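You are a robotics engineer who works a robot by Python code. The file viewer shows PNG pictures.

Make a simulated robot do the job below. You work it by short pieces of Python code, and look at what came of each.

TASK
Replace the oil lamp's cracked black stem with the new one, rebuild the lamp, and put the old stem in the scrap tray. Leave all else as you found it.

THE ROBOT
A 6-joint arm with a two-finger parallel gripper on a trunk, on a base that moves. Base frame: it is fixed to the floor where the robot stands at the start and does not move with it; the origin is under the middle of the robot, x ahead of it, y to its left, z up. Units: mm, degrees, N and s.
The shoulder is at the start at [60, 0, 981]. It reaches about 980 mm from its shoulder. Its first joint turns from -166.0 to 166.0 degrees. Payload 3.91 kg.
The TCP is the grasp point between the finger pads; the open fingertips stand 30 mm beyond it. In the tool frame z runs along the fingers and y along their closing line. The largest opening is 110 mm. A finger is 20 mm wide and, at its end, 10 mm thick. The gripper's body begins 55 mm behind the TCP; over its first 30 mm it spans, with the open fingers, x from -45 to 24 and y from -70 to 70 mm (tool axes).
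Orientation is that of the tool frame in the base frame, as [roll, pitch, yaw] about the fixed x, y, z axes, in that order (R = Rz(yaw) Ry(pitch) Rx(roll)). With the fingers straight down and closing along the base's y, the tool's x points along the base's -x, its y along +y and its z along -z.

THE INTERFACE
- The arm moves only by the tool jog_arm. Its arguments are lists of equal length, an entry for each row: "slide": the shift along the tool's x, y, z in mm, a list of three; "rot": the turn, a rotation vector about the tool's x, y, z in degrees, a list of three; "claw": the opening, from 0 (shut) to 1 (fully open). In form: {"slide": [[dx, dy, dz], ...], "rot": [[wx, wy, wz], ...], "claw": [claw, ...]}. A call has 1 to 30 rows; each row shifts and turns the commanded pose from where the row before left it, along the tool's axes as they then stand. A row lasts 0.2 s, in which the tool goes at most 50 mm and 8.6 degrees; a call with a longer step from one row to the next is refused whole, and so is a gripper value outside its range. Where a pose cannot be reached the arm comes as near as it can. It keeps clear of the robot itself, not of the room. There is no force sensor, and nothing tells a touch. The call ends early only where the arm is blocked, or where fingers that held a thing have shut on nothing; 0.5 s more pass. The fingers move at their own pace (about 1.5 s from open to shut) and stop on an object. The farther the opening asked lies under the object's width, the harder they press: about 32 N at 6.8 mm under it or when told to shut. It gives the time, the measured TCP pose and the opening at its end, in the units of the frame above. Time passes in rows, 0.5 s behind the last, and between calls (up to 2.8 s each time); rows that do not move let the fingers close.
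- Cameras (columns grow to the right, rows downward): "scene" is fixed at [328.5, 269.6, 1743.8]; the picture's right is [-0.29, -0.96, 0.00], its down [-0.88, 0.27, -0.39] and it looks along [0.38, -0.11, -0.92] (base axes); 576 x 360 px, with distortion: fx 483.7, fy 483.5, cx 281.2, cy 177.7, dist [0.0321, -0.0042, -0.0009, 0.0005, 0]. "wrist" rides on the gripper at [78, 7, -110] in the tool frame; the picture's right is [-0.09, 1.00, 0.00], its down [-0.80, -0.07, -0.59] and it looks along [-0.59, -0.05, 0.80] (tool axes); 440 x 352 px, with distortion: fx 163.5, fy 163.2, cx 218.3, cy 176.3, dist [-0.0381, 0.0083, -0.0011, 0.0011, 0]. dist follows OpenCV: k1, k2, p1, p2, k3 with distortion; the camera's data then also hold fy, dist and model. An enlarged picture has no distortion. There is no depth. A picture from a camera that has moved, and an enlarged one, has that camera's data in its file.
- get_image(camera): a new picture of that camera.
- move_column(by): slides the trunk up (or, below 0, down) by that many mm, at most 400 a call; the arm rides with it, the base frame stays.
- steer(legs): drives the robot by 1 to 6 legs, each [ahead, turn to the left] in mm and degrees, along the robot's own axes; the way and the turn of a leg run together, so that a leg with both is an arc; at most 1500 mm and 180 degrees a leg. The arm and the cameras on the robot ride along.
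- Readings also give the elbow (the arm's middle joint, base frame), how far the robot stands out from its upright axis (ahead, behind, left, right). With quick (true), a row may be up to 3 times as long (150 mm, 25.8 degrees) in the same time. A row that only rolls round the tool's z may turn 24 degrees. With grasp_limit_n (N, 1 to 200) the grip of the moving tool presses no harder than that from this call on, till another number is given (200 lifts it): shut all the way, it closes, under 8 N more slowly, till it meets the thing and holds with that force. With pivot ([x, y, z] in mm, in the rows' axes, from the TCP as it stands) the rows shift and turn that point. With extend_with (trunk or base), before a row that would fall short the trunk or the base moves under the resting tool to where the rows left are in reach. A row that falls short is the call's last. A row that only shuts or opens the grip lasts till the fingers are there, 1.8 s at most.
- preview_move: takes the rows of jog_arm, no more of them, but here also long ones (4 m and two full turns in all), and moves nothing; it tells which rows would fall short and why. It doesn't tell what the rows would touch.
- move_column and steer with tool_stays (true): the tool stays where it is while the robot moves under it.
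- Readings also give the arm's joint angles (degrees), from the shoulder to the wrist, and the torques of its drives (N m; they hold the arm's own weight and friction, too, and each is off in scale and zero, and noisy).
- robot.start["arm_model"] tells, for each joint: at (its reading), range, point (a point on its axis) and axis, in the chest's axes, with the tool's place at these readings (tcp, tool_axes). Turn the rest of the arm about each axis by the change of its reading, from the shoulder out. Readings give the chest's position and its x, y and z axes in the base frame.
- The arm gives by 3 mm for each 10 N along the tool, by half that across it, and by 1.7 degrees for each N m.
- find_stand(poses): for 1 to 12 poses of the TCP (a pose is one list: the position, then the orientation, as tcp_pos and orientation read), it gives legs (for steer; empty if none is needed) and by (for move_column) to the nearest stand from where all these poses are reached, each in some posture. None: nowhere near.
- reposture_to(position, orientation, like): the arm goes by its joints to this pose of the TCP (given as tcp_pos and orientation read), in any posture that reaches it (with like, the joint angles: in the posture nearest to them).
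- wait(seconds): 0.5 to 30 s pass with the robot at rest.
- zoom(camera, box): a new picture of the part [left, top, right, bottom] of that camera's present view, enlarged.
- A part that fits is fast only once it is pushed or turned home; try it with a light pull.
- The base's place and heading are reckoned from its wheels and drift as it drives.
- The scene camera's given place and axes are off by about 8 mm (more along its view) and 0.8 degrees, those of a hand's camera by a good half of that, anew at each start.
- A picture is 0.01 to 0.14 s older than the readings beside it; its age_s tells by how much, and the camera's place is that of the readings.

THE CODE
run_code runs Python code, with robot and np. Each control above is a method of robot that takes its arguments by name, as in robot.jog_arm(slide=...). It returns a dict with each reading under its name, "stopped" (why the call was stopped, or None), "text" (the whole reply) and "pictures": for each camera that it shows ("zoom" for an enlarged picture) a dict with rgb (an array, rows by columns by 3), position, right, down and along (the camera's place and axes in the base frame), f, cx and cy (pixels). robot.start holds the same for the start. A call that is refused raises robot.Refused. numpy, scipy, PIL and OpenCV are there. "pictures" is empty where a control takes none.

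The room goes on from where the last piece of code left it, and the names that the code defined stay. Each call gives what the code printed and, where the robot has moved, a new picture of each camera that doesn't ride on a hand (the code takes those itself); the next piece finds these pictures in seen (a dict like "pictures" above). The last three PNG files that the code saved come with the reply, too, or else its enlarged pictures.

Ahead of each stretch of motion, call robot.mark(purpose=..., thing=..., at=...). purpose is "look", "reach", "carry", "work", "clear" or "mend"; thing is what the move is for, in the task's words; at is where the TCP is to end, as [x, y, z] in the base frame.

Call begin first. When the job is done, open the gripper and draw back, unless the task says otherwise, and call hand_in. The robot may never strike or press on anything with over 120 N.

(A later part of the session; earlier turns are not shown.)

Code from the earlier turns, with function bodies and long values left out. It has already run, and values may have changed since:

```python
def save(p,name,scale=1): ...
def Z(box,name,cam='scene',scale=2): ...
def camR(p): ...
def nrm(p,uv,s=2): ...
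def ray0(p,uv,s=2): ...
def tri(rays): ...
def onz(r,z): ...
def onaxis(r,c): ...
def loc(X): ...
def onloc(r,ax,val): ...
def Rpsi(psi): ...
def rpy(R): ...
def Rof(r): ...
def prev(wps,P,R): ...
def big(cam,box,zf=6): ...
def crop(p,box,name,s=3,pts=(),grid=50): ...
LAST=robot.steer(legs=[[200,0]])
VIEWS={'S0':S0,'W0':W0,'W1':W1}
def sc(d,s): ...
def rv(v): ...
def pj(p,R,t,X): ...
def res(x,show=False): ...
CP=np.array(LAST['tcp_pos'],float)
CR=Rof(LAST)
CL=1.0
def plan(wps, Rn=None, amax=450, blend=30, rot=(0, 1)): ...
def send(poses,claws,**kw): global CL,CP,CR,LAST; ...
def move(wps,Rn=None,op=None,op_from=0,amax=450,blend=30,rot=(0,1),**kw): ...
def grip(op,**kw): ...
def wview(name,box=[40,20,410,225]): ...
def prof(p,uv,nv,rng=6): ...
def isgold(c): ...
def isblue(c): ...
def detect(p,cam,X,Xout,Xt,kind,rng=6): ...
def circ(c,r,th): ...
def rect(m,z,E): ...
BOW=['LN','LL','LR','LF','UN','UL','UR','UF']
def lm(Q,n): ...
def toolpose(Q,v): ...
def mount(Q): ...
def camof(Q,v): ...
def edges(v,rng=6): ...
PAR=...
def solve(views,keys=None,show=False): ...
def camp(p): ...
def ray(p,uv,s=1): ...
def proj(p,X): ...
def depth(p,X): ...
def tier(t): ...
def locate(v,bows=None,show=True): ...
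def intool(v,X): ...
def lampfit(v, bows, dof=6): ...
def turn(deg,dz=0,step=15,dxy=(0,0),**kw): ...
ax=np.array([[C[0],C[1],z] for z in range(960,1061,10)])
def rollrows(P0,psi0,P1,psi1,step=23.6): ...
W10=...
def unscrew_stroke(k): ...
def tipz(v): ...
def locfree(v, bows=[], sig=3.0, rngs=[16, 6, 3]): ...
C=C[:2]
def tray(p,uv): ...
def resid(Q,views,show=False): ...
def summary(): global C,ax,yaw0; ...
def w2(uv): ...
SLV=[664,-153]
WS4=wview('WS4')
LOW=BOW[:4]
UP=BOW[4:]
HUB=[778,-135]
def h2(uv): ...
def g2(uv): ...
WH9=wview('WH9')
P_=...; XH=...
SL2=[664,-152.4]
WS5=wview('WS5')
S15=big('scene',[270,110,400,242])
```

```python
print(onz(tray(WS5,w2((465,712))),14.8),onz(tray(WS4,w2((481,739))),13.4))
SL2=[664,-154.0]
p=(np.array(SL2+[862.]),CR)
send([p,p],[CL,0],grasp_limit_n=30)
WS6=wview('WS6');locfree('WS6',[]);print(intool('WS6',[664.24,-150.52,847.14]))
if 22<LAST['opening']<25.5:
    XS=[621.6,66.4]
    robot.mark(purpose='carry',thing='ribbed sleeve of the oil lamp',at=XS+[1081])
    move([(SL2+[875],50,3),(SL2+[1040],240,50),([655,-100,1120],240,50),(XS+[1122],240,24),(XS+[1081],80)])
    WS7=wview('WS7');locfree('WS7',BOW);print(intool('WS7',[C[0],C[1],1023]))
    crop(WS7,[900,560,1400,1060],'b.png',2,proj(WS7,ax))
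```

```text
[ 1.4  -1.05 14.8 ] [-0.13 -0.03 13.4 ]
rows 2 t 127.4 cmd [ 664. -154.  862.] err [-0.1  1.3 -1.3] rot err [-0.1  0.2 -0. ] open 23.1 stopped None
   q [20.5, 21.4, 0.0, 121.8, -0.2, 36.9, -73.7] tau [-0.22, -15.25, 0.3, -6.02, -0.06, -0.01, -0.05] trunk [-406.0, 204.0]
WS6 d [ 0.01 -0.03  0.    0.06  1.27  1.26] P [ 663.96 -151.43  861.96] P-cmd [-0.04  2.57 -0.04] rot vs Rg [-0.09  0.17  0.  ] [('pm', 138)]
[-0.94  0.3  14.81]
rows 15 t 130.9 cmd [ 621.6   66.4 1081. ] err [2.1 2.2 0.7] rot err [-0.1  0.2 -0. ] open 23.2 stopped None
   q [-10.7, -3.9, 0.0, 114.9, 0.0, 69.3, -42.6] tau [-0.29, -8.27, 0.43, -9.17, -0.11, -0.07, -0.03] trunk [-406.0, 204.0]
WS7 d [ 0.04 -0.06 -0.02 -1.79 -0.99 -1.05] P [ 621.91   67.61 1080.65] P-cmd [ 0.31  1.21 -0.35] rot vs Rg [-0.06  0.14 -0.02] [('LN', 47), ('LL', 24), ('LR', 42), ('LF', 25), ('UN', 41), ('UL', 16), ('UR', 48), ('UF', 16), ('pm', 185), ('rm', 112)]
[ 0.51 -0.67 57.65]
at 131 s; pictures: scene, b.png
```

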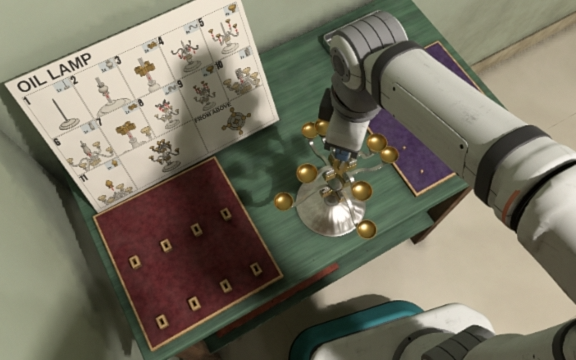

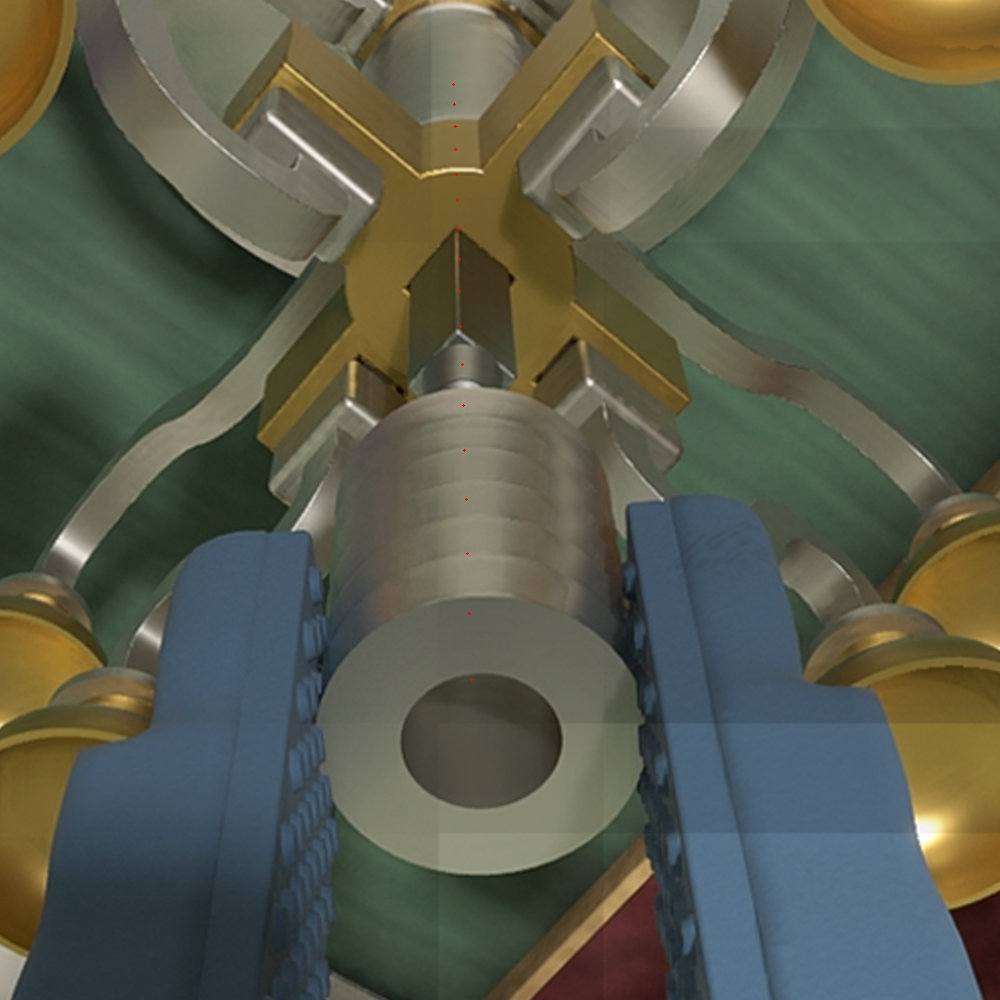

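```python
XS=[621.5,66.0]
robot.mark(purpose='work',thing='ribbed sleeve of the oil lamp',at=XS+[1026])
move([(XS+[1074],25,2),(XS+[1061],25,1),(XS+[1049],15)])
WS8=wview('WS8');R_,P_=locfree('WS8',BOW);print(intool('WS8',[C[0],C[1],1005]))
crop(WS8,[900,560,1400,1060],'a.png',2,proj(WS8,ax))
if P_[2]<1051 and LAST['joint torques'][3]<-7.3:
    XS=[621.5,66.3]
    move([(XS+[1026],25)])
    WS9=wview('WS9');R_,P_=locfree('WS9',BOW);print(intool('WS9',[C[0],C[1],1005]))
    crop(WS9,[900,560,1400,1060],'b.png',2,proj(WS9,ax))
```

```text
rows 9 t 132.9 cmd [ 621.5   66.  1049. ] err [ 1.8  2.3 -0.4] rot err [-0.1  0.2 -0. ] open 23.2 stopped None
   q [-10.6, -2.5, 0.0, 118.7, 0.0, 64.1, -42.7] tau [-0.26, -8.8, 0.55, -8.61, -0.12, 0.0, -0.01] trunk [-406.0, 204.0]
WS8 d [ 0.04 -0.04 -0.01 -1.28 -1.49 -0.01] P [ 622.02   66.81 1048.59] P-cmd [ 0.52  0.81 -0.41] rot vs Rg [-0.06  0.16 -0.01] [('LN', 43), ('LL', 23), ('LR', 42), ('LF', 23), ('UN', 48), ('UL', 11), ('UR', 48), ('UF', 19), ('pm', 162), ('rm', 94)]
[-0.03 -0.1  43.59]
rows 5 t 134.2 cmd [ 621.5   66.3 1026. ] err [1.3 0.7 0.2] rot err [-0.04  0.28 -0.  ] open 23.2 stopped None
   q [-10.5, -1.2, 0.0, 120.9, 0.0, 60.6, -42.8] tau [-0.03, -8.2, 0.33, -8.04, 0.03, -0.28, -0.08] trunk [-406.0, 204.0]
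WS9 d [-0.02 -0.11 -0.01 -0.49 -0.49  0.73] P [ 622.31   66.51 1026.93] P-cmd [0.81 0.21 0.93] rot vs Rg [-0.06  0.17 -0.01] [('LN', 41), ('LL', 24), ('LR', 44), ('LF', 27), ('UN', 44), ('UR', 45), ('UF', 11), ('pm', 145), ('rm', 98)]
[-0.05  0.35 21.93]
at 134 s; pictures: scene, a.png, b.png
```

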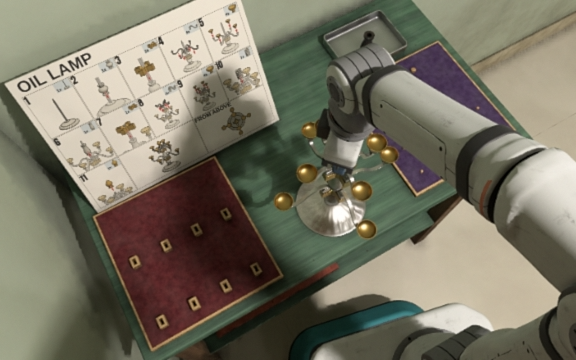

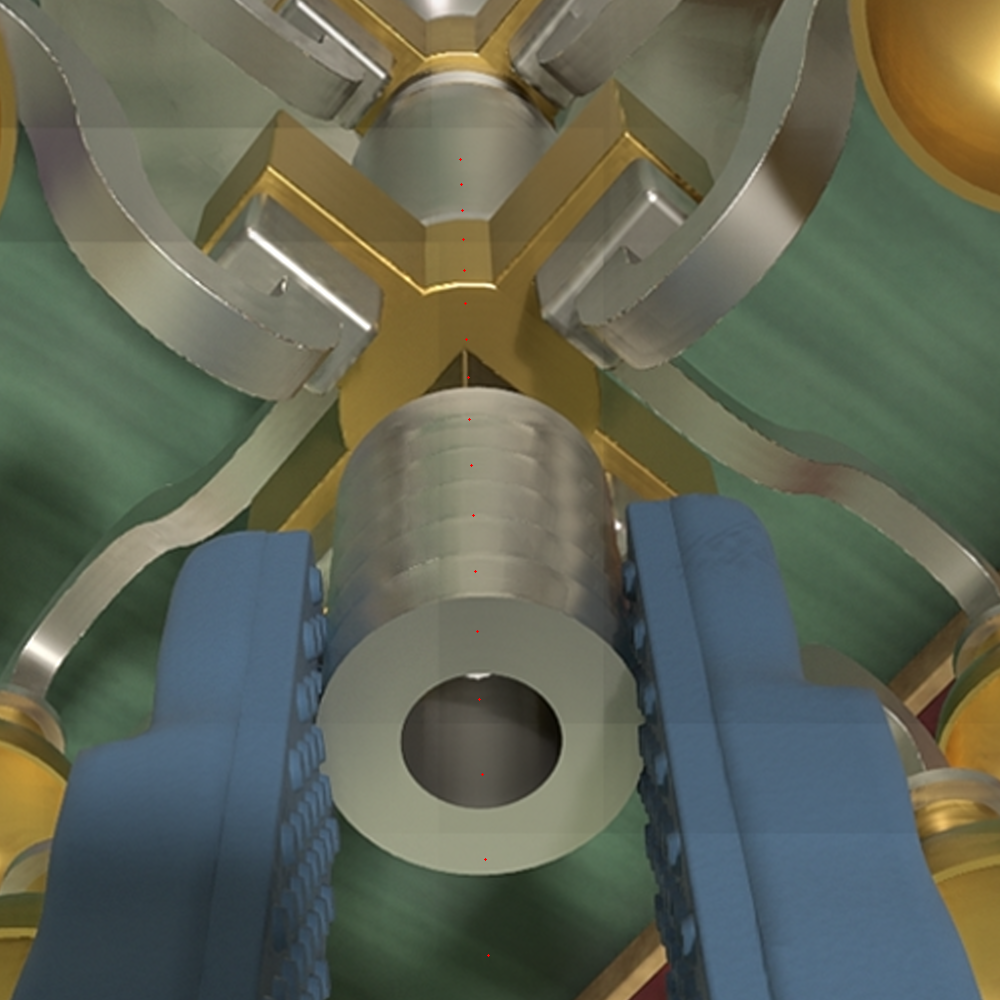

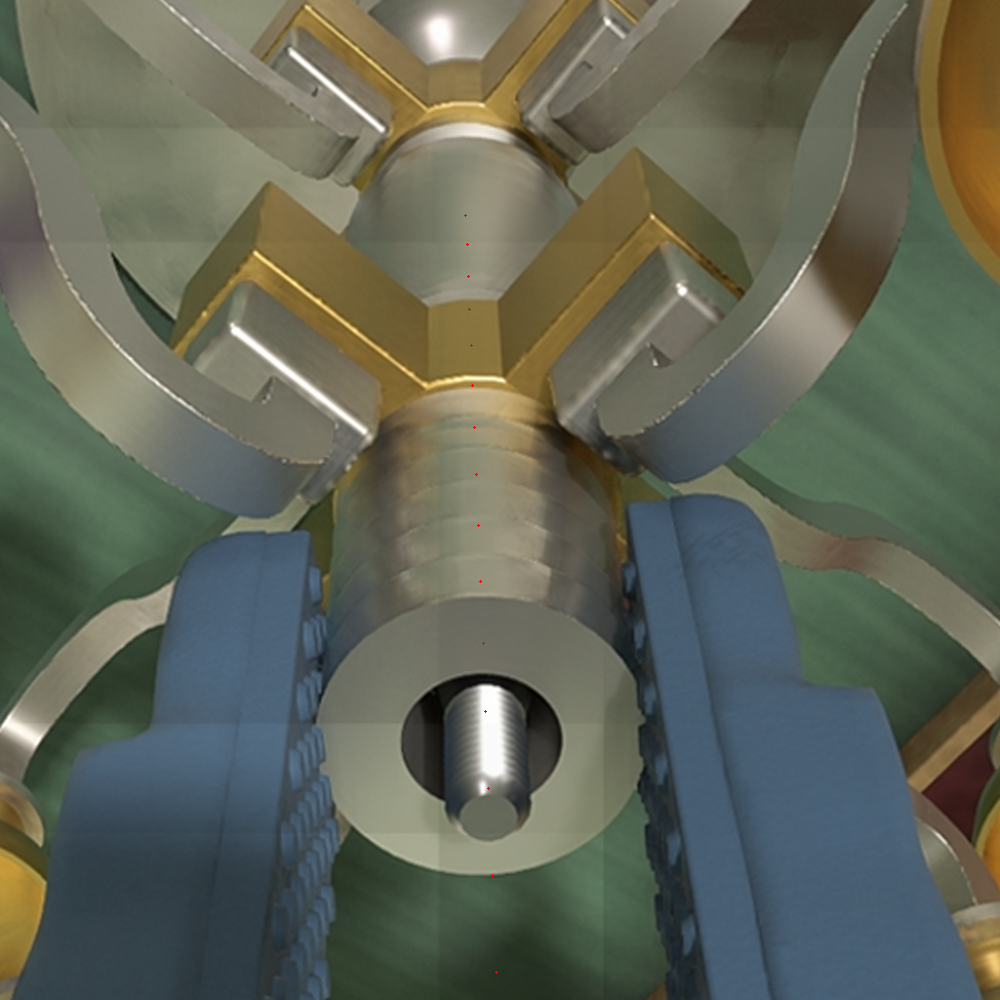

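```python
print(onz(ray(WS4,(427,429),.6),812.2+44.2))
robot.mark(purpose='clear',thing='ribbed sleeve of the oil lamp',at=XS+[1026])
grip(42)
FN=[678.3,-214.8]
robot.mark(purpose='reach',thing='finial of the oil lamp',at=FN+[849.5])
move([(XS+[1058],100,3),(XS+[1098],240,28),([665,-130,1090],240,60),(FN+[1000],240,50),(FN+[895],200,3),(FN+[849.5],70)])
WF2=wview('WF2');locfree('WF2',[])
crop(WF2,[900,560,1400,1060],'b.png',2)
S16=big('scene',[295,130,391,190]);VIEWS['S16']=S16;save(S16,'a.png',2)
```

```text
[ 677.63 -211.71  856.4 ]
rows 1 t 134.7 cmd [ 621.5   66.3 1026. ] err [ 0.8 -0.1 -0.8] rot err [-0.04  0.28 -0.  ] open 41.8 stopped None
   q [-10.5, -1.2, 0.0, 121.0, 0.0, 60.4, -42.8] tau [-0.31, -9.06, 0.49, -7.73, -0.09, -0.06, -0.02] trunk [-406.0, 204.0]
rows 17 t 138.5 cmd [ 678.3 -214.8  849.5] err [ 1.4  0.8 -2.4] rot err [ 0.08 -0.06 -0.  ] open 41.8 stopped None
   q [26.9, 26.8, 0.0, 115.4, 0.1, 37.8, -80.3] tau [-0.1, -17.13, 0.45, -5.8, -0.09, -0.05, -0.07] trunk [-406.0, 204.0]
WF2 d [-0.06 -0.04 -0.01 -0.42  1.5   1.43] P [ 679.28 -212.5   848.53] P-cmd [ 0.98  2.3  -0.97] rot vs Rg [ 0.02 -0.1  -0.01] [('pm', 232)]
at 138 s; pictures: scene, b.png, a.png
```

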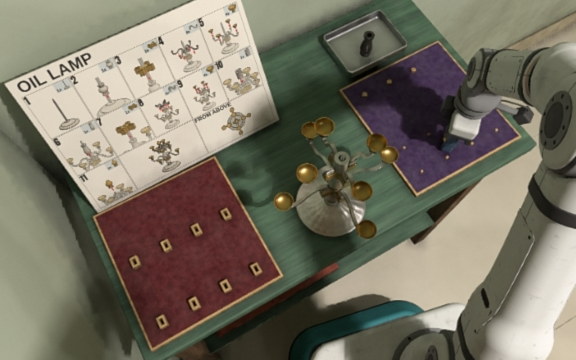

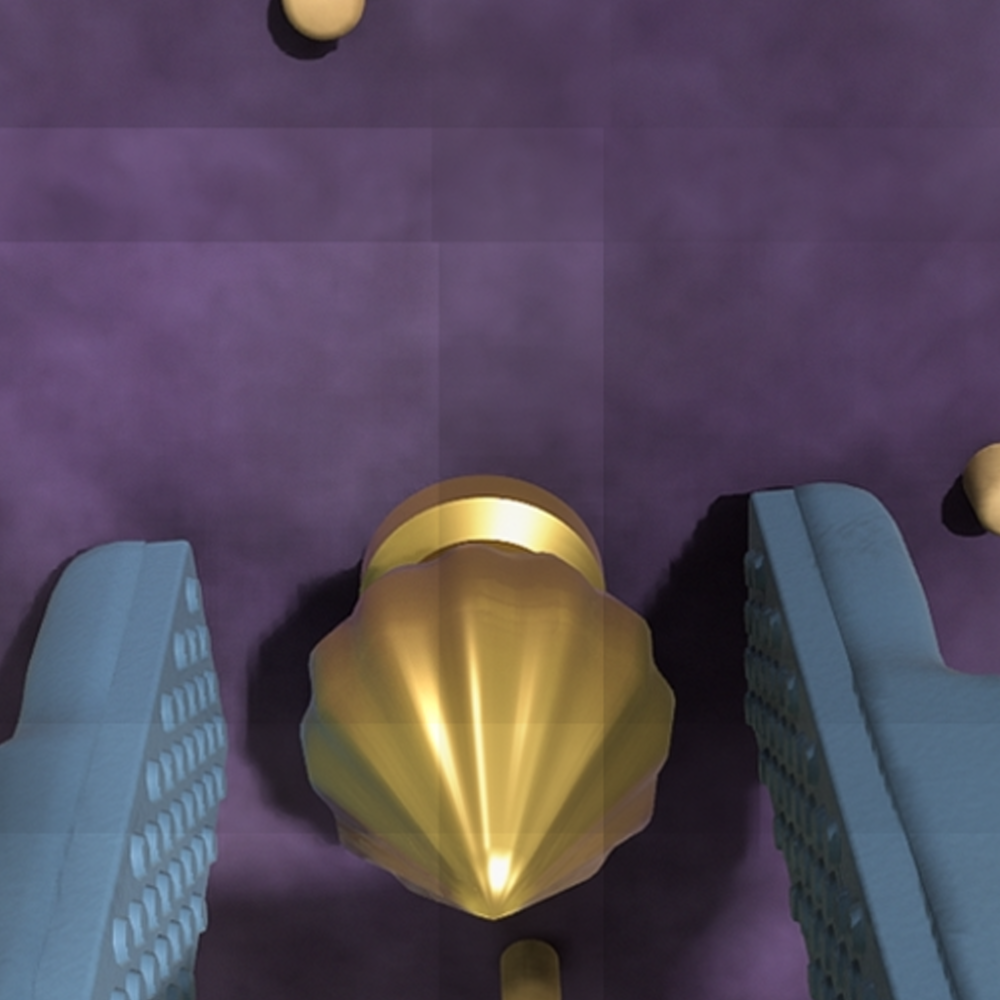

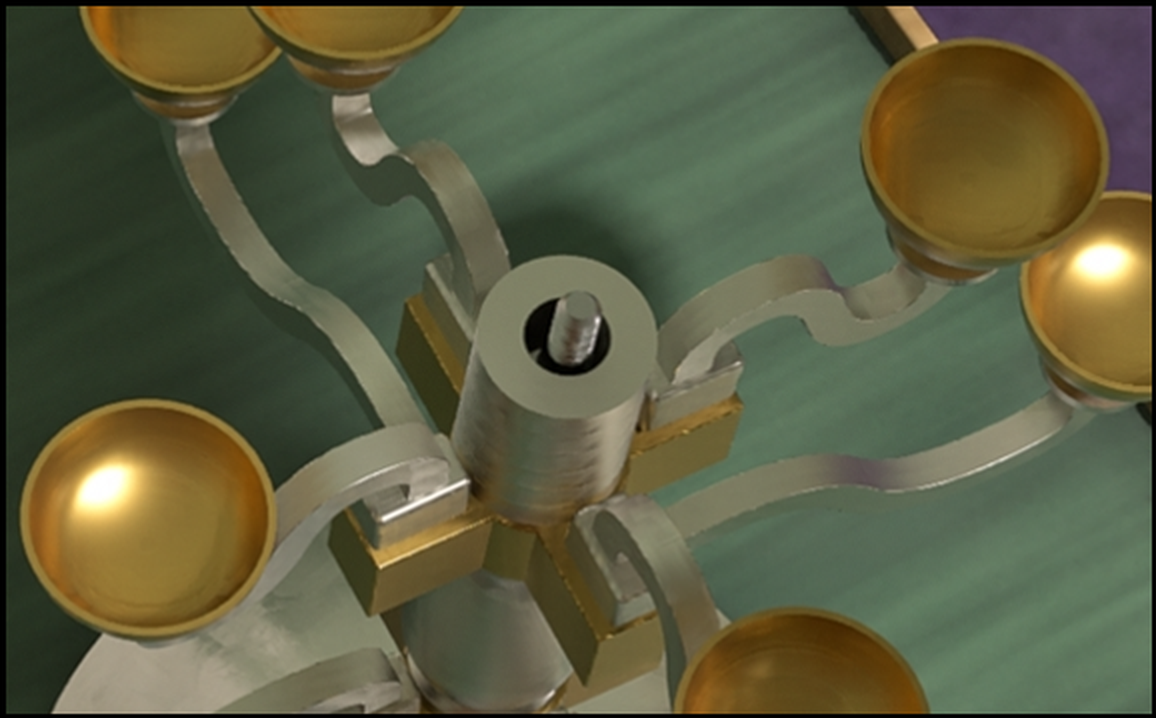

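```python
FN=[677.7,-214.7]
p=(np.array(FN+[849.5]),CR)
send([p,p],[CL,0],grasp_limit_n=35)
WF3=wview('WF3');locfree('WF3',[])
crop(WF3,[900,560,1400,1060],'a.png',2)
if 24.5<LAST['opening']<27.5:
    XF=[621.5,66.2]
    wps=[(FN+[862],50,3),(FN+[1020],240,50),([665,-130,1108],240,60),(XF+[1108],240,24),(XF+[1066],80)]
    txt=prev(plan(wps,Rpsi(352.9),rot=(.15,.95)),CP,CR);print(txt)
    if txt.startswith('every'):
        robot.mark(purpose='carry',thing='finial of the oil lamp',at=XF+[1066])
        move(wps,Rpsi(352.9),rot=(.15,.95))
        WF4=wview('WF4');locfree('WF4',BOW);print(intool('WF4',[C[0],C[1],1023]))
        crop(WF4,[900,560,1400,1060],'b.png',2,proj(WF4,ax))
        for v in ['W11','WU1','WU2','WU3','WU4']:
            locfree(v,BOW);print(intool(v,[C[0],C[1],1023]))
```

```text
rows 2 t 139.3 cmd [ 677.7 -214.7  849.5] err [ 1.1  1.2 -0.5] rot err [ 0.02 -0.14 -0.  ] open 26.2 stopped None
   q [27.0, 26.6, 0.0, 115.5, 0.0, 37.9, -80.3] tau [-0.23, -16.08, 0.33, -5.38, -0.07, 0.08, -0.05] trunk [-406.0, 204.0]
WF3 d [-0.02  0.01 -0.01 -0.47  1.28  0.63] P [ 678.33 -212.22  849.63] P-cmd [0.63 2.48 0.13] rot vs Rg [-0.   -0.13 -0.01] [('pm', 234)]
every row is in reach
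rows 19 t 143.6 cmd [ 621.5   66.2 1066. ] err [1.1 0.9 0.4] rot err [-0.   0.  -0.1] open 26.2 stopped None
   q [-10.4, -3.4, 0.0, 116.9, 0.0, 66.5, -162.5] tau [-0.24, -8.24, 0.44, -8.69, -0.07, -0.12, -0.03] trunk [-406.0, 204.0]
WF4 d [ 0.05 -0.03 -0.03  0.06 -1.11 -1.45] P [ 622.66   65.99 1064.95] P-cmd [ 1.16 -0.21 -1.05] rot vs Rg [ -0.    -0.08 119.67] [('LL', 20), ('LR', 22), ('LF', 38), ('UN', 18), ('UL', 14), ('UF', 42), ('pm', 128), ('rm', 129)]
[-0.77 -0.62 41.95]
W11 d [-0.08 -0.01  0.1   0.56  0.48  0.87] P [ 622.96   66.48 1052.47] P-cmd [ 1.66  0.08 -2.53] rot vs Rg [  0.21   0.06 119.8 ] [('LL', 23), ('LR', 21), ('LF', 36), ('UN', 12), ('UL', 15), ('UF', 34), ('pm', 121), ('rm', 116)]
[-0.89 -0.12 29.47]
WU1 d [ 0.03  0.12 -0.05  0.63 -0.73 -0.09] P [ 623.03   66.47 1053.31] P-cmd [ 1.73  0.07 -2.11] rot vs Rg [ -0.08  -0.06 119.85] [('LL', 24), ('LR', 24), ('LF', 36), ('UN', 14), ('UL', 15), ('UF', 42), ('pm', 121), ('rm', 116)]
[-1.1  -0.13 30.31]
WU2 d [ 0.05 -0.1   0.02  2.16  0.38  0.11] P [ 622.16   66.58 1053.31] P-cmd [ 0.86  0.18 -3.03] rot vs Rg [  0.37   0.08 119.92] [('LL', 28), ('LR', 19), ('LF', 34), ('UN', 18), ('UL', 13), ('UF', 43), ('pm', 119), ('rm', 117)]
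[-0.02 -0.11 30.32]
WU3 d [ 0.06 -0.04 -0.35  2.17  0.39  0.13] P [ 622.47   66.59 1053.63] P-cmd [ 1.17  0.19 -3.63] rot vs Rg [  0.06   0.08 119.85] [('LL', 25), ('LR', 24), ('LF', 36), ('UN', 18), ('UL', 16), ('UF', 39), ('pm', 121), ('rm', 122)]
[-0.45 -0.11 30.63]
WU4 d [ 0.1  -0.08 -0.13 -0.51  0.   -0.63] P [ 622.69   66.9  1057.37] P-cmd [ 1.39  0.5  -0.81] rot vs Rg [  0.2   -0.05 119.77] [('LL', 22), ('LR', 22), ('LF', 36), ('UN', 16), ('UL', 15), ('UF', 39), ('pm', 122), ('rm', 118)]
[-0.59  0.32 34.37]
at 144 s; pictures: scene, a.png, b.png
```

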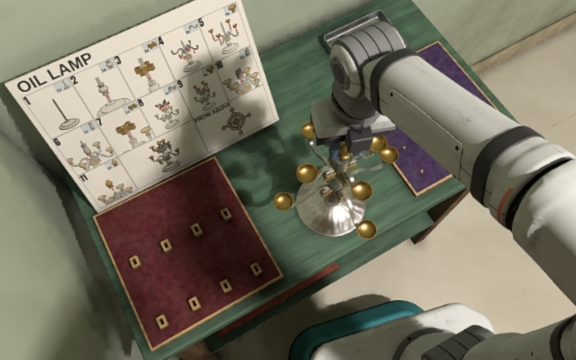

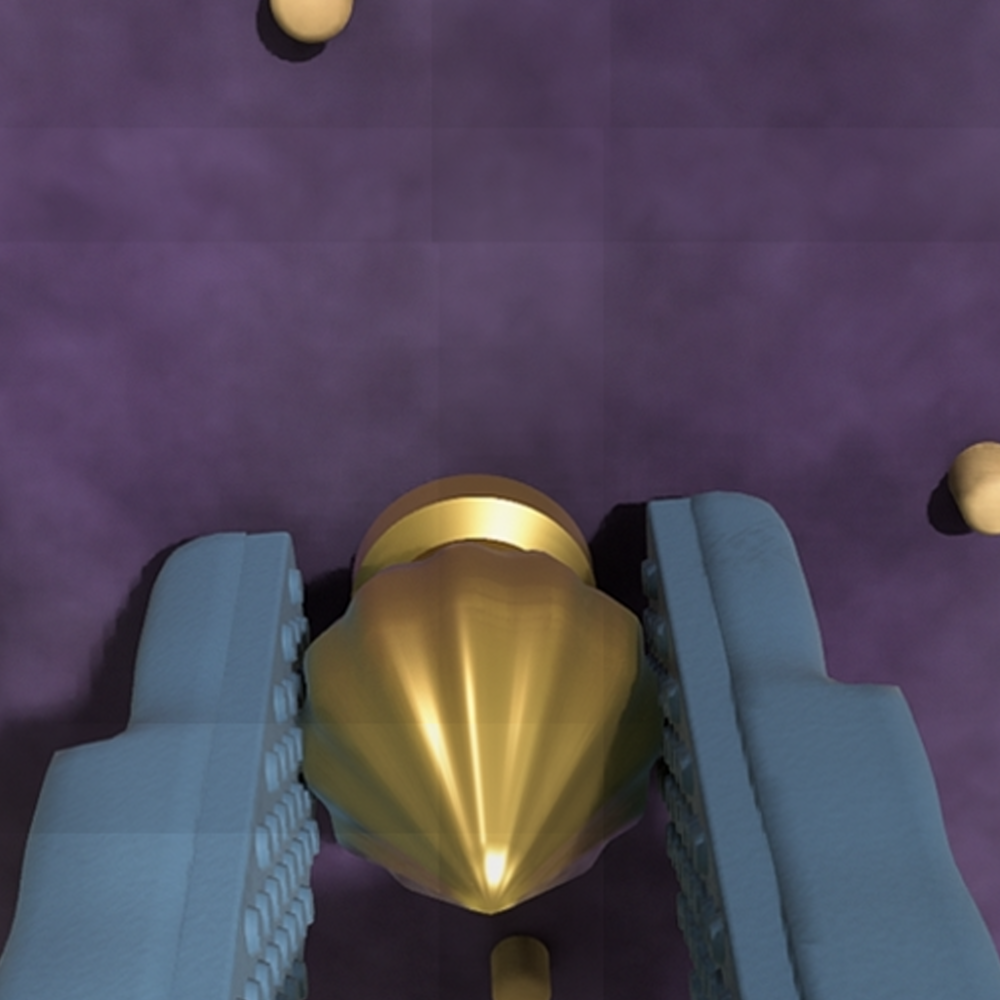

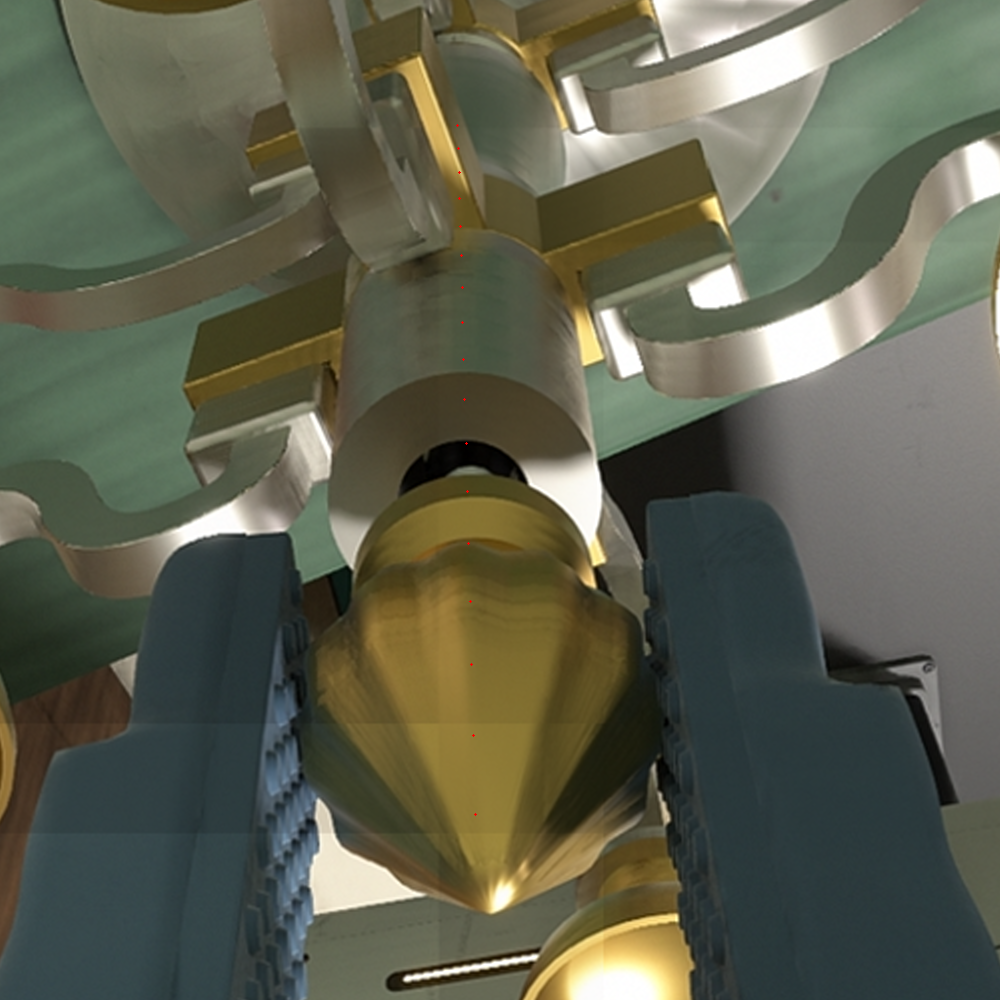

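```python
XF=[621.4,66.4]
robot.mark(purpose='work',thing='finial of the oil lamp',at=XF+[1054])
move([(XF+[1054],12)])
WF5=wview('WF5');locfree('WF5',BOW);print(intool('WF5',[C[0],C[1],1023]))
crop(WF5,[900,560,1400,1060],'b.png',2,proj(WF5,ax))
```

```text
rows 6 t 144.9 cmd [ 621.4   66.4 1054. ] err [1.4 0.7 0.5] rot err [-0.19  0.12 -0.2 ] open 26.2 stopped None
   q [-10.5, -2.9, 0.0, 118.1, -0.1, 64.9, -162.4] tau [0.47, -7.02, 0.41, -7.79, -0.17, -0.22, -0.08] trunk [-406.0, 204.0]
WF5 d [ 0.14 -0.08 -0.01 -0.43 -0.78 -0.33] P [ 622.37   66.32 1054.17] P-cmd [ 0.97 -0.08  0.17] rot vs Rg [  0.02   0.08 119.59] [('LL', 22), ('LR', 21), ('LF', 36), ('UN', 18), ('UL', 16), ('UF', 41), ('pm', 121), ('rm', 121)]
[-0.4  -0.39 31.17]
at 145 s; pictures: scene, b.png
```

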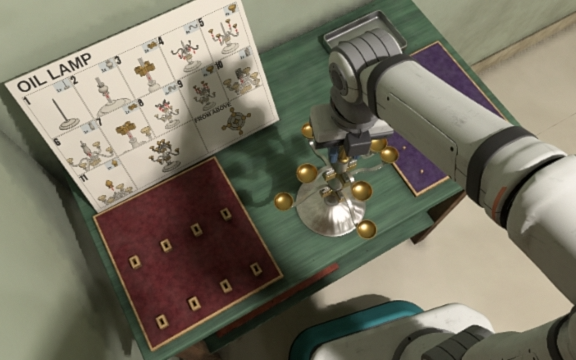

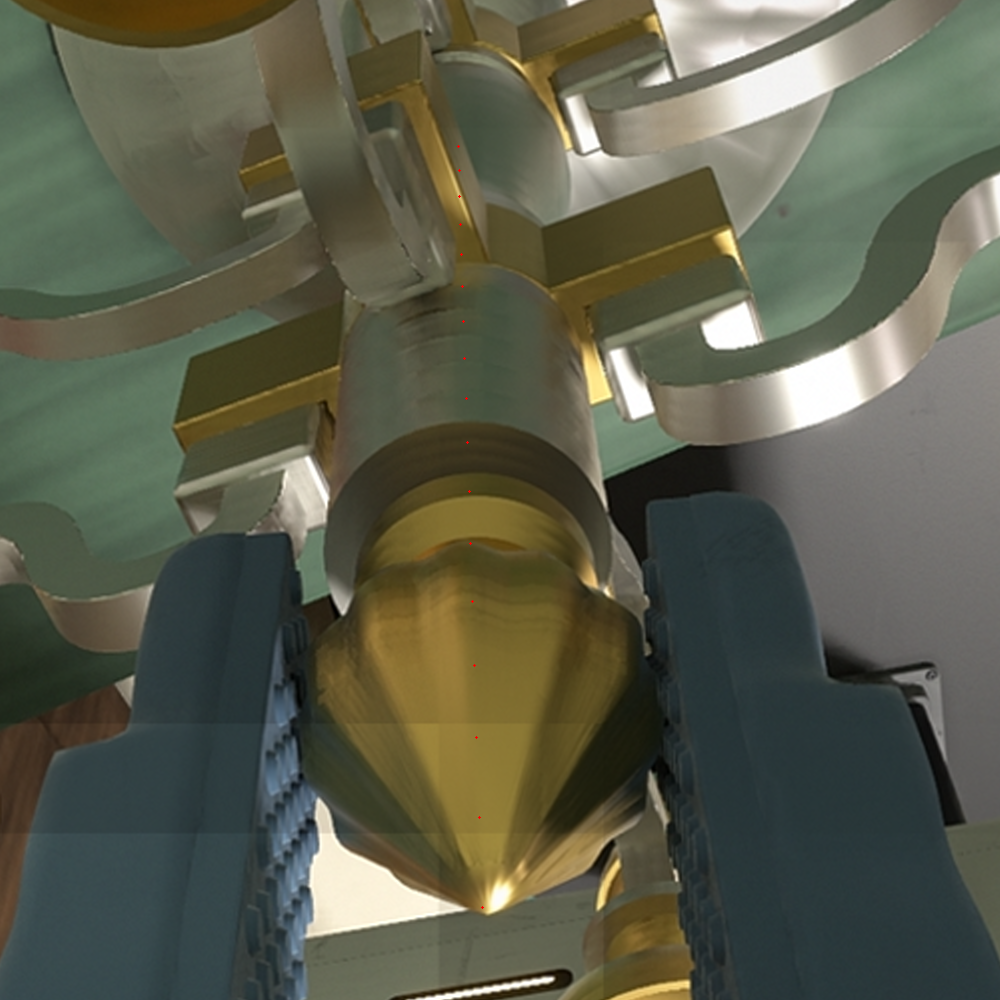

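```python
for v,uv in [('W4',(486,906)),('W9',(487,908)),('W11',(489,912)),('WU3',(490,920)),('WF5',(490,913))]:
    print(v,onaxis(ray(VIEWS[v],w2(uv)),C),toolpose(PAR,v)[1])
robot.mark(purpose='work',thing='finial of the oil lamp',at=XF+[1052])
a=rollrows(CP,352.9,XF+[1052],22.9)
send(a,[0]*len(a))
WF6=wview('WF6');locfree('WF6',BOW);print(intool('WF6',[C[0],C[1],1023]))
crop(WF6,[900,560,1400,1060],'b.png',2,proj(WF6,ax))
locfree('W10',BOW);print(onaxis(ray(W10,w2((493,905))),C))
```

```text
W4 [ 621.94   66.78 1056.76] [ 621.93   66.85 1050.33]
W9 [ 622.03   66.77 1057.03] [ 622.49   66.36 1051.25]
W11 [ 621.96   66.53 1058.19] [ 622.96   66.48 1052.47]
WU3 [ 621.96   66.51 1060.82] [ 622.47   66.59 1053.63]
WF5 [ 621.91   66.22 1060.7 ] [ 622.37   66.32 1054.17]
rows 14 t 148.2 cmd [ 621.4   66.4 1052. ] err [-0.9 -0.9  1.7] rot err [-0.13  0.05  0.  ] open 26.2 stopped None
   q [-10.5, -2.9, 0.0, 118.3, -0.2, 64.7, 167.4] tau [-0.28, -7.75, 0.38, -7.14, -0.01, -0.16, 0.01] trunk [-406.0, 204.0]
WF6 d [ 0.05 -0.08  0.1   1.87  1.17 -0.3 ] P [ 622.37   66.67 1053.4 ] P-cmd [0.97 0.27 1.4 ] rot vs Rg [ -0.06   0.09 149.9 ] [('LN', 10), ('LL', 38), ('LR', 32), ('LF', 30), ('UN', 11), ('UL', 29), ('UR', 15), ('UF', 38), ('pm', 211), ('rm', 71)]
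[-0.32 -0.25 30.4 ]
W10 d [ 0.04 -0.01  0.16 -0.54  0.19 -1.12] P [ 622.46   67.09 1051.48] P-cmd [1.16 0.69 1.48] rot vs Rg [  0.21   0.11 149.66] [('LN', 18), ('LL', 35), ('LR', 24), ('LF', 30), ('UL', 24), ('UF', 37), ('pm', 207), ('rm', 67)]
[ 622.07   66.53 1057.03]
at 148 s; pictures: scene, b.png
```

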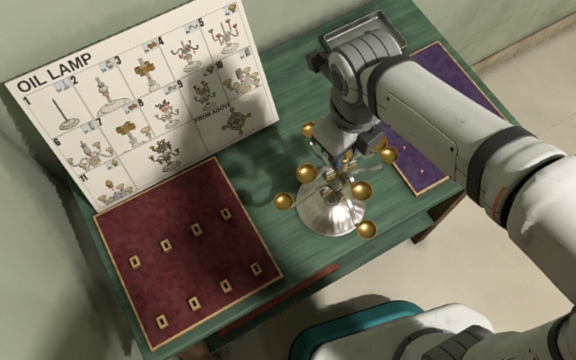

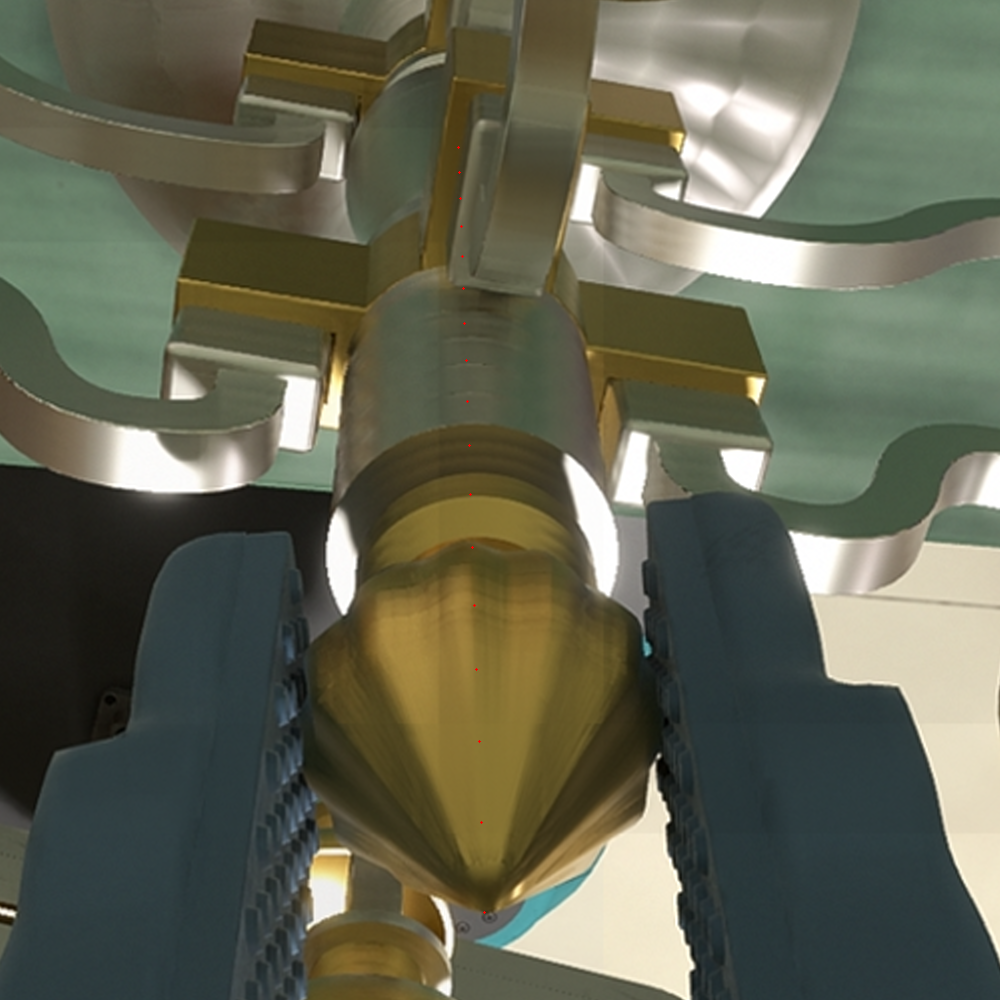

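```python
def screw_stroke(zg,psi_end=22.9):
    ze=zg-1.7
    robot.mark(purpose='work',thing='finial of the oil lamp',at=XF+[ze])
    b=rollrows(CP,22.9,XF+[zg],352.9);a=rollrows(XF+[zg],352.9,XF+[ze],psi_end)
    return send([(CP,CR)]+b+[b[-1]]+a,[35/110]*15+[0]*(1+len(a)))
for i,zg in enumerate([1053.3,1052.4]):
    r=screw_stroke(zg)
    nm='WG%d'%i;W=wview(nm);locfree(nm,BOW);print(intool(nm,[C[0],C[1],1023]))
    crop(W,[900,560,1400,1060],'ab'[i]+'.png',2,proj(W,ax))
    if r['stopped']: break
```

```text
rows 30 t 155.7 cmd [ 621.4   66.4 1051.6] err [1.8 1.  0.2] rot err [ 0.26 -0.11 -0.5 ] open 26.2 stopped None
   q [-10.4, -2.8, 0.0, 118.3, 0.2, 64.4, 167.6] tau [-0.32, -9.11, 0.28, -6.68, -0.34, 0.52, -0.04] trunk [-406.0, 204.0]
WG0 d [-0.01  0.07  0.29  0.73 -0.15  0.24] P [ 623.93   67.25 1052.04] P-cmd [2.53 0.85 0.44] rot vs Rg [  0.04  -0.34 149.59] [('LN', 13), ('LL', 39), ('LR', 30), ('LF', 32), ('UL', 26), ('UR', 14), ('UF', 39), ('pm', 208), ('rm', 72)]
[-2.05 -0.17 29.04]
rows 30 t 163.2 cmd [ 621.4   66.4 1050.7] err [ 1.3 -0.3  1.2] rot err [-0. -0.  0.] open 26.3 stopped None
   q [-10.5, -2.8, 0.0, 118.3, 0.0, 64.5, 167.4] tau [0.06, -8.02, 0.47, -8.37, 0.07, -0.07, 0.02] trunk [-406.0, 204.0]
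WG1 d [0.05 0.01 0.03 0.27 0.78 0.17] P [ 622.97   66.88 1052.07] P-cmd [1.57 0.48 1.37] rot vs Rg [  0.03  -0.06 149.83] [('LN', 15), ('LL', 38), ('LR', 30), ('LF', 30), ('UL', 28), ('UR', 15), ('UF', 38), ('pm', 209), ('rm', 68)]
[-0.96 -0.22 29.07]
at 163 s; pictures: scene, a.png, b.png
```

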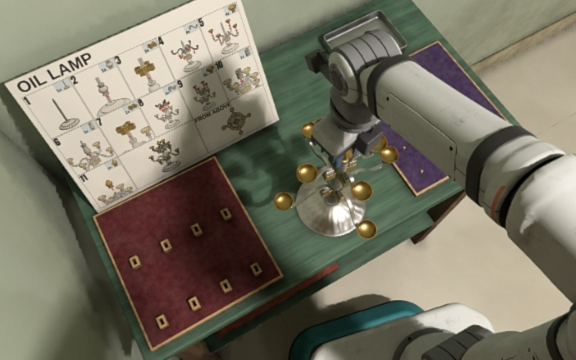

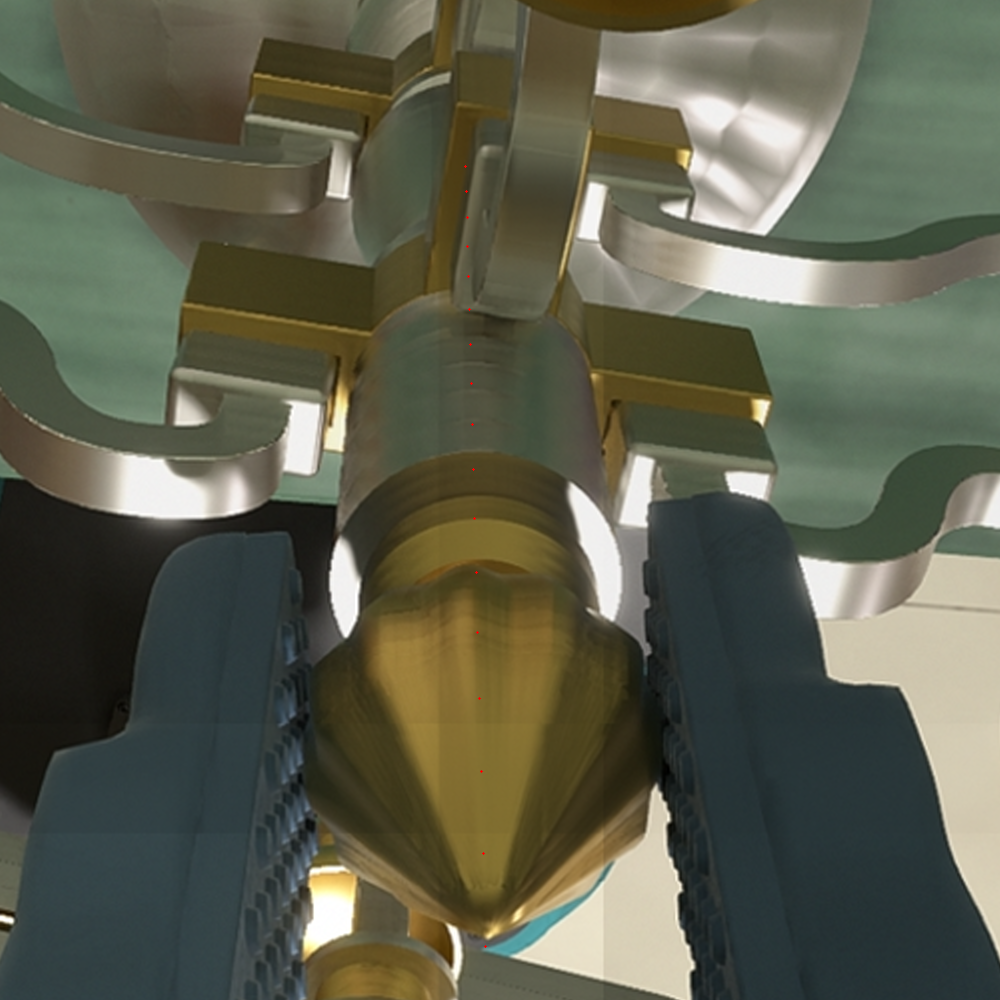

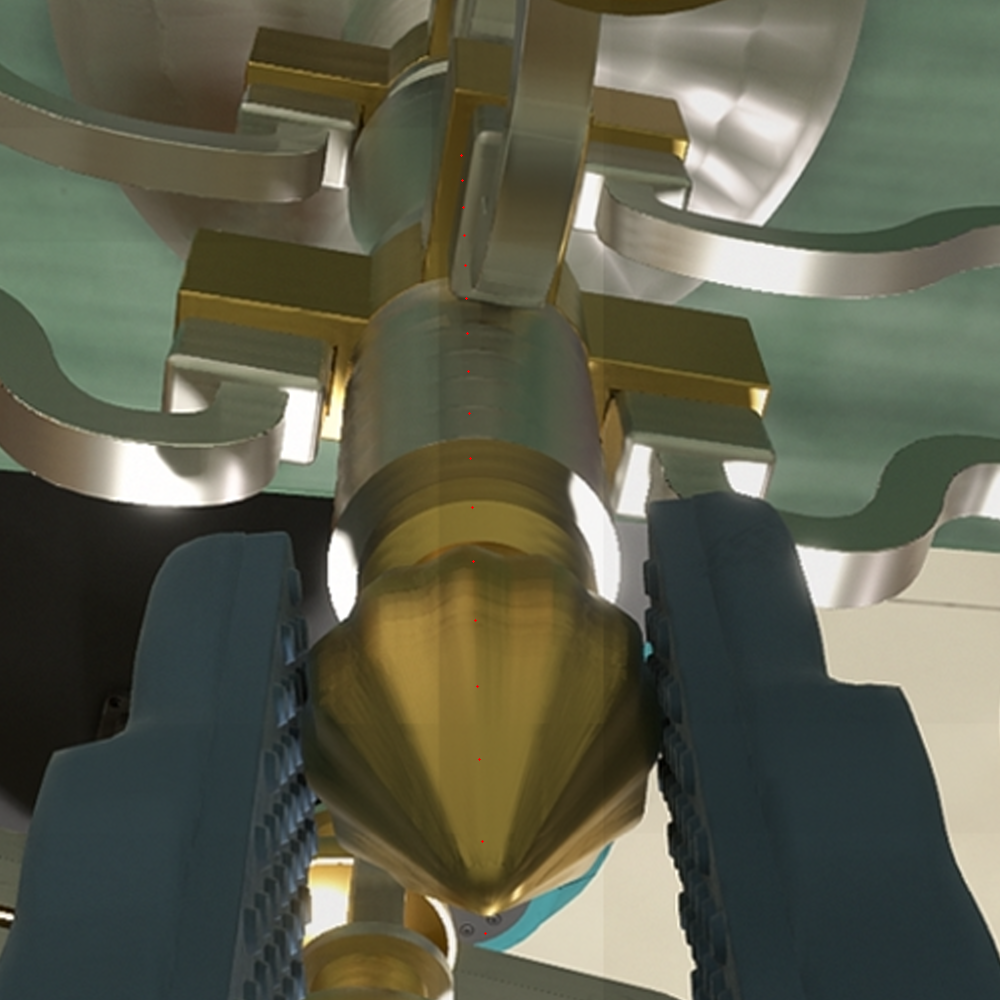

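```python
for v,uv in [('WF6',(489,912)),('WG0',(488,938)),('WG1',(489,915))]:
    print(v,onaxis(ray(VIEWS[v],w2(uv)),C))
r=screw_stroke(1051.3)
W=wview('WG2');locfree('WG2',BOW);print(intool('WG2',[C[0],C[1],1023]))
crop(W,[900,560,1400,1060],'b.png',2,proj(W,ax))
```

```text
WF6 [ 622.1    66.46 1059.97]
WG0 [ 622.06   66.55 1059.23]
WG1 [ 622.1    66.44 1058.15]
rows 30 t 170.6 cmd [ 621.4   66.4 1049.6] err [ 1.3 -0.1  0.5] rot err [-0.17  0.15  0.  ] open 26.3 stopped None
   q [-10.6, -2.7, 0.0, 118.4, -0.2, 64.4, 167.7] tau [-0.54, -7.67, 0.24, -7.37, -0.07, -0.16, -0.04] trunk [-406.0, 204.0]
WG2 d [ 0.05 -0.08 -0.14 -0.03  0.51  1.09] P [ 622.67   66.81 1051.19] P-cmd [1.27 0.41 1.59] rot vs Rg [  0.04   0.18 149.66] [('LN', 16), ('LL', 37), ('LR', 30), ('LF', 30), ('UL', 27), ('UR', 14), ('UF', 39), ('pm', 208), ('rm', 67)]
[-0.6  -0.24 28.19]
at 171 s; pictures: scene, b.png
```

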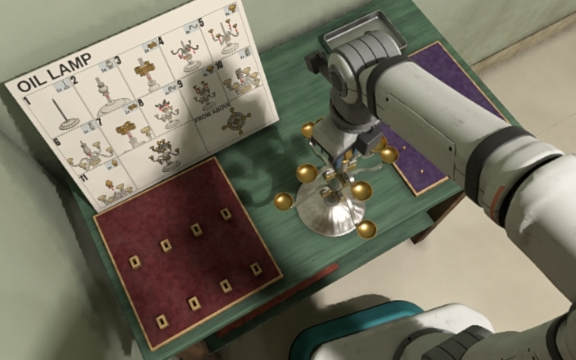

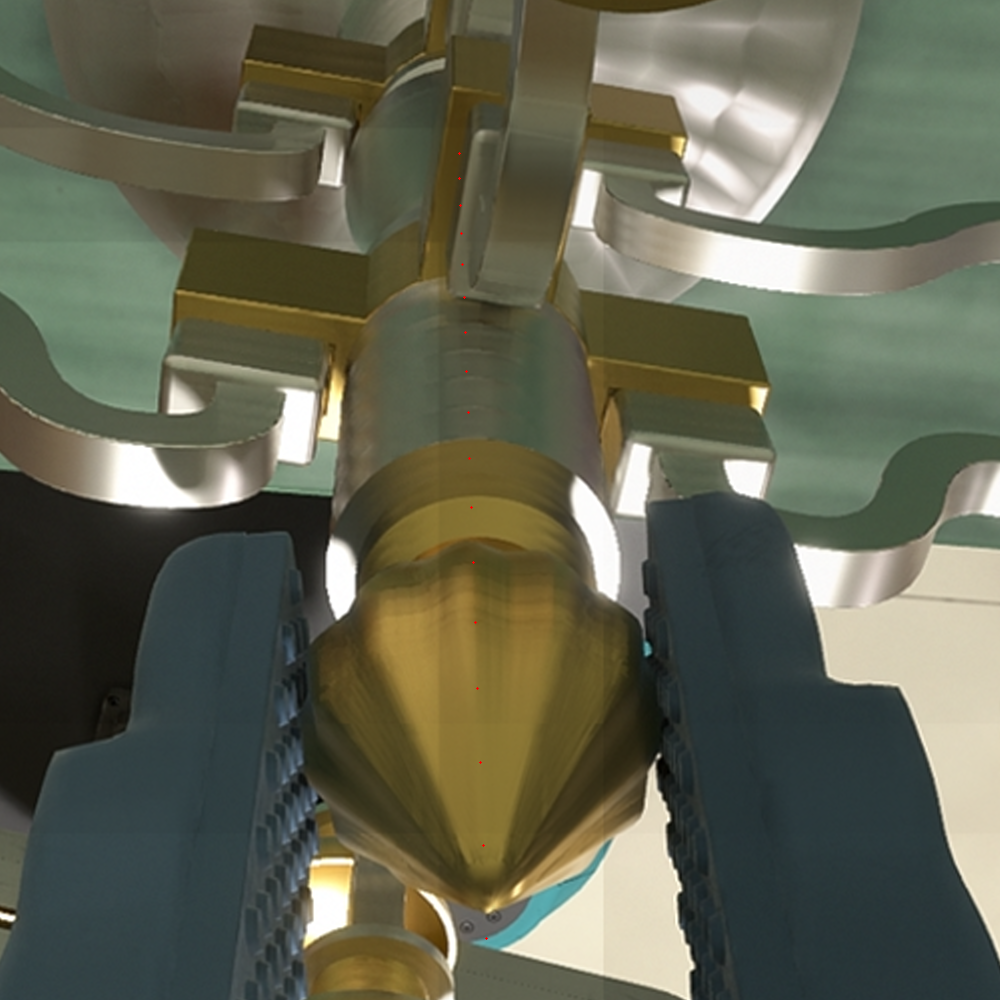

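```python
print(onaxis(ray(W,w2((489,911))),C))
robot.mark(purpose='work',thing='finial of the oil lamp',at=XF+[1049.6])
b=rollrows(CP,22.9,XF+[1050.6],292.9);a=rollrows(XF+[1050.6],292.9,XF+[1049.6],192.9,step=20)
send([(CP,CR)]+b+[b[-1]]+a,[35/110]*(1+len(b))+[0]*(1+len(a)))
psi=192.9
while psi>60 and LAST['joint torques'][6]<0.09 and not LAST['stopped']:
    psi-=6;send([(CP,Rpsi(psi))],[0]);print('psi',round(psi,1))
W=wview('WG3');locfree('WG3',BOW);print(intool('WG3',[C[0],C[1],1023]))
crop(W,[900,560,1400,1060],'b.png',2,proj(W,ax))
S17=big('scene',[270,110,400,242]);VIEWS['S17']=S17;lampfit('S17',LOW)
```

```text
[ 622.09   66.48 1057.23]
rows 19 t 176.1 cmd [ 621.4   66.4 1049.6] err [1.6 0.  1. ] rot err [-0.1  -0.02 -0.1 ] open 26.4 stopped None
   q [-10.6, -2.8, 0.0, 118.4, -0.2, 64.4, -2.2] tau [-0.34, -7.18, 0.54, -7.5, -0.08, -0.15, -0.05] trunk [-406.0, 204.0]
rows 1 t 176.6 cmd [ 621.4   66.4 1049.6] err [ 1.6 -0.1  1. ] rot err [-0.21  0.08  0.1 ] open 26.4 stopped None
   q [-10.6, -2.8, 0.0, 118.4, -0.2, 64.4, 3.5] tau [-0.34, -7.39, 0.4, -7.46, -0.01, -0.07, 0.01] trunk [-406.0, 204.0]
psi 186.9
rows 1 t 177.1 cmd [ 621.4   66.4 1049.6] err [ 1.6 -0.1  1. ] rot err [-0.2 -0.   0.1] open 26.4 stopped None
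   q [-10.6, -2.8, 0.0, 118.4, -0.2, 64.4, 9.5] tau [-0.36, -7.36, 0.36, -7.3, -0.01, -0.12, 0.05] trunk [-406.0, 204.0]
psi 180.9
rows 1 t 177.6 cmd [ 621.4   66.4 1049.6] err [ 1.6 -0.2  1. ] rot err [-0.19  0.12  0.1 ] open 26.4 stopped None
   q [-10.5, -2.7, 0.0, 118.3, -0.2, 64.4, 15.3] tau [0.44, -7.07, 0.36, -8.5, -0.08, -0.52, 0.07] trunk [-406.0, 204.0]
psi 174.9
rows 1 t 178.1 cmd [ 621.4   66.4 1049.6] err [ 1.6 -0.2  1. ] rot err [-0.2   0.04 -0.2 ] open 26.4 stopped None
   q [-10.6, -2.8, 0.0, 118.4, -0.2, 64.4, 21.7] tau [-0.14, -7.46, 0.22, -7.33, 0.1, -0.15, 0.04] trunk [-406.0, 204.0]
psi 168.9
rows 1 t 178.6 cmd [ 621.4   66.4 1049.6] err [ 1.6 -0.3  1. ] rot err [-0.22 -0.04 -0.  ] open 26.4 stopped None
   q [-10.6, -2.8, 0.0, 118.4, -0.2, 64.4, 27.5] tau [-0.17, -7.55, 0.17, -7.37, 0.1, -0.13, 0.07] trunk [-406.0, 204.0]
psi 162.9
rows 1 t 179.1 cmd [ 621.4   66.4 1049.6] err [ 1.6 -0.3  0.9] rot err [-0.22 -0.01  0.3 ] open 26.4 stopped None
   q [-10.5, -2.8, 0.0, 118.4, -0.2, 64.4, 33.2] tau [-0.19, -7.55, 0.33, -7.25, 0.13, -0.15, 0.17] trunk [-406.0, 204.0]
psi 156.9
WG3 d [ 0.03  0.08  0.05 -0.78  0.48  1.26] P [ 622.22   66.58 1051.76] P-cmd [0.82 0.18 2.16] rot vs Rg [ -0.21  -0.07 -75.85] [('LN', 10), ('LL', 41), ('LR', 33), ('LF', 18), ('UN', 45), ('UL', 44), ('UR', 23), ('UF', 12), ('pm', 283), ('rm', 16)]
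[ 0.28  0.16 28.76]
S17 lamp shift xyz,yaw [ 0.15 -0.17  0.   -0.04] tool
at 179 s; pictures: scene, b.png
```

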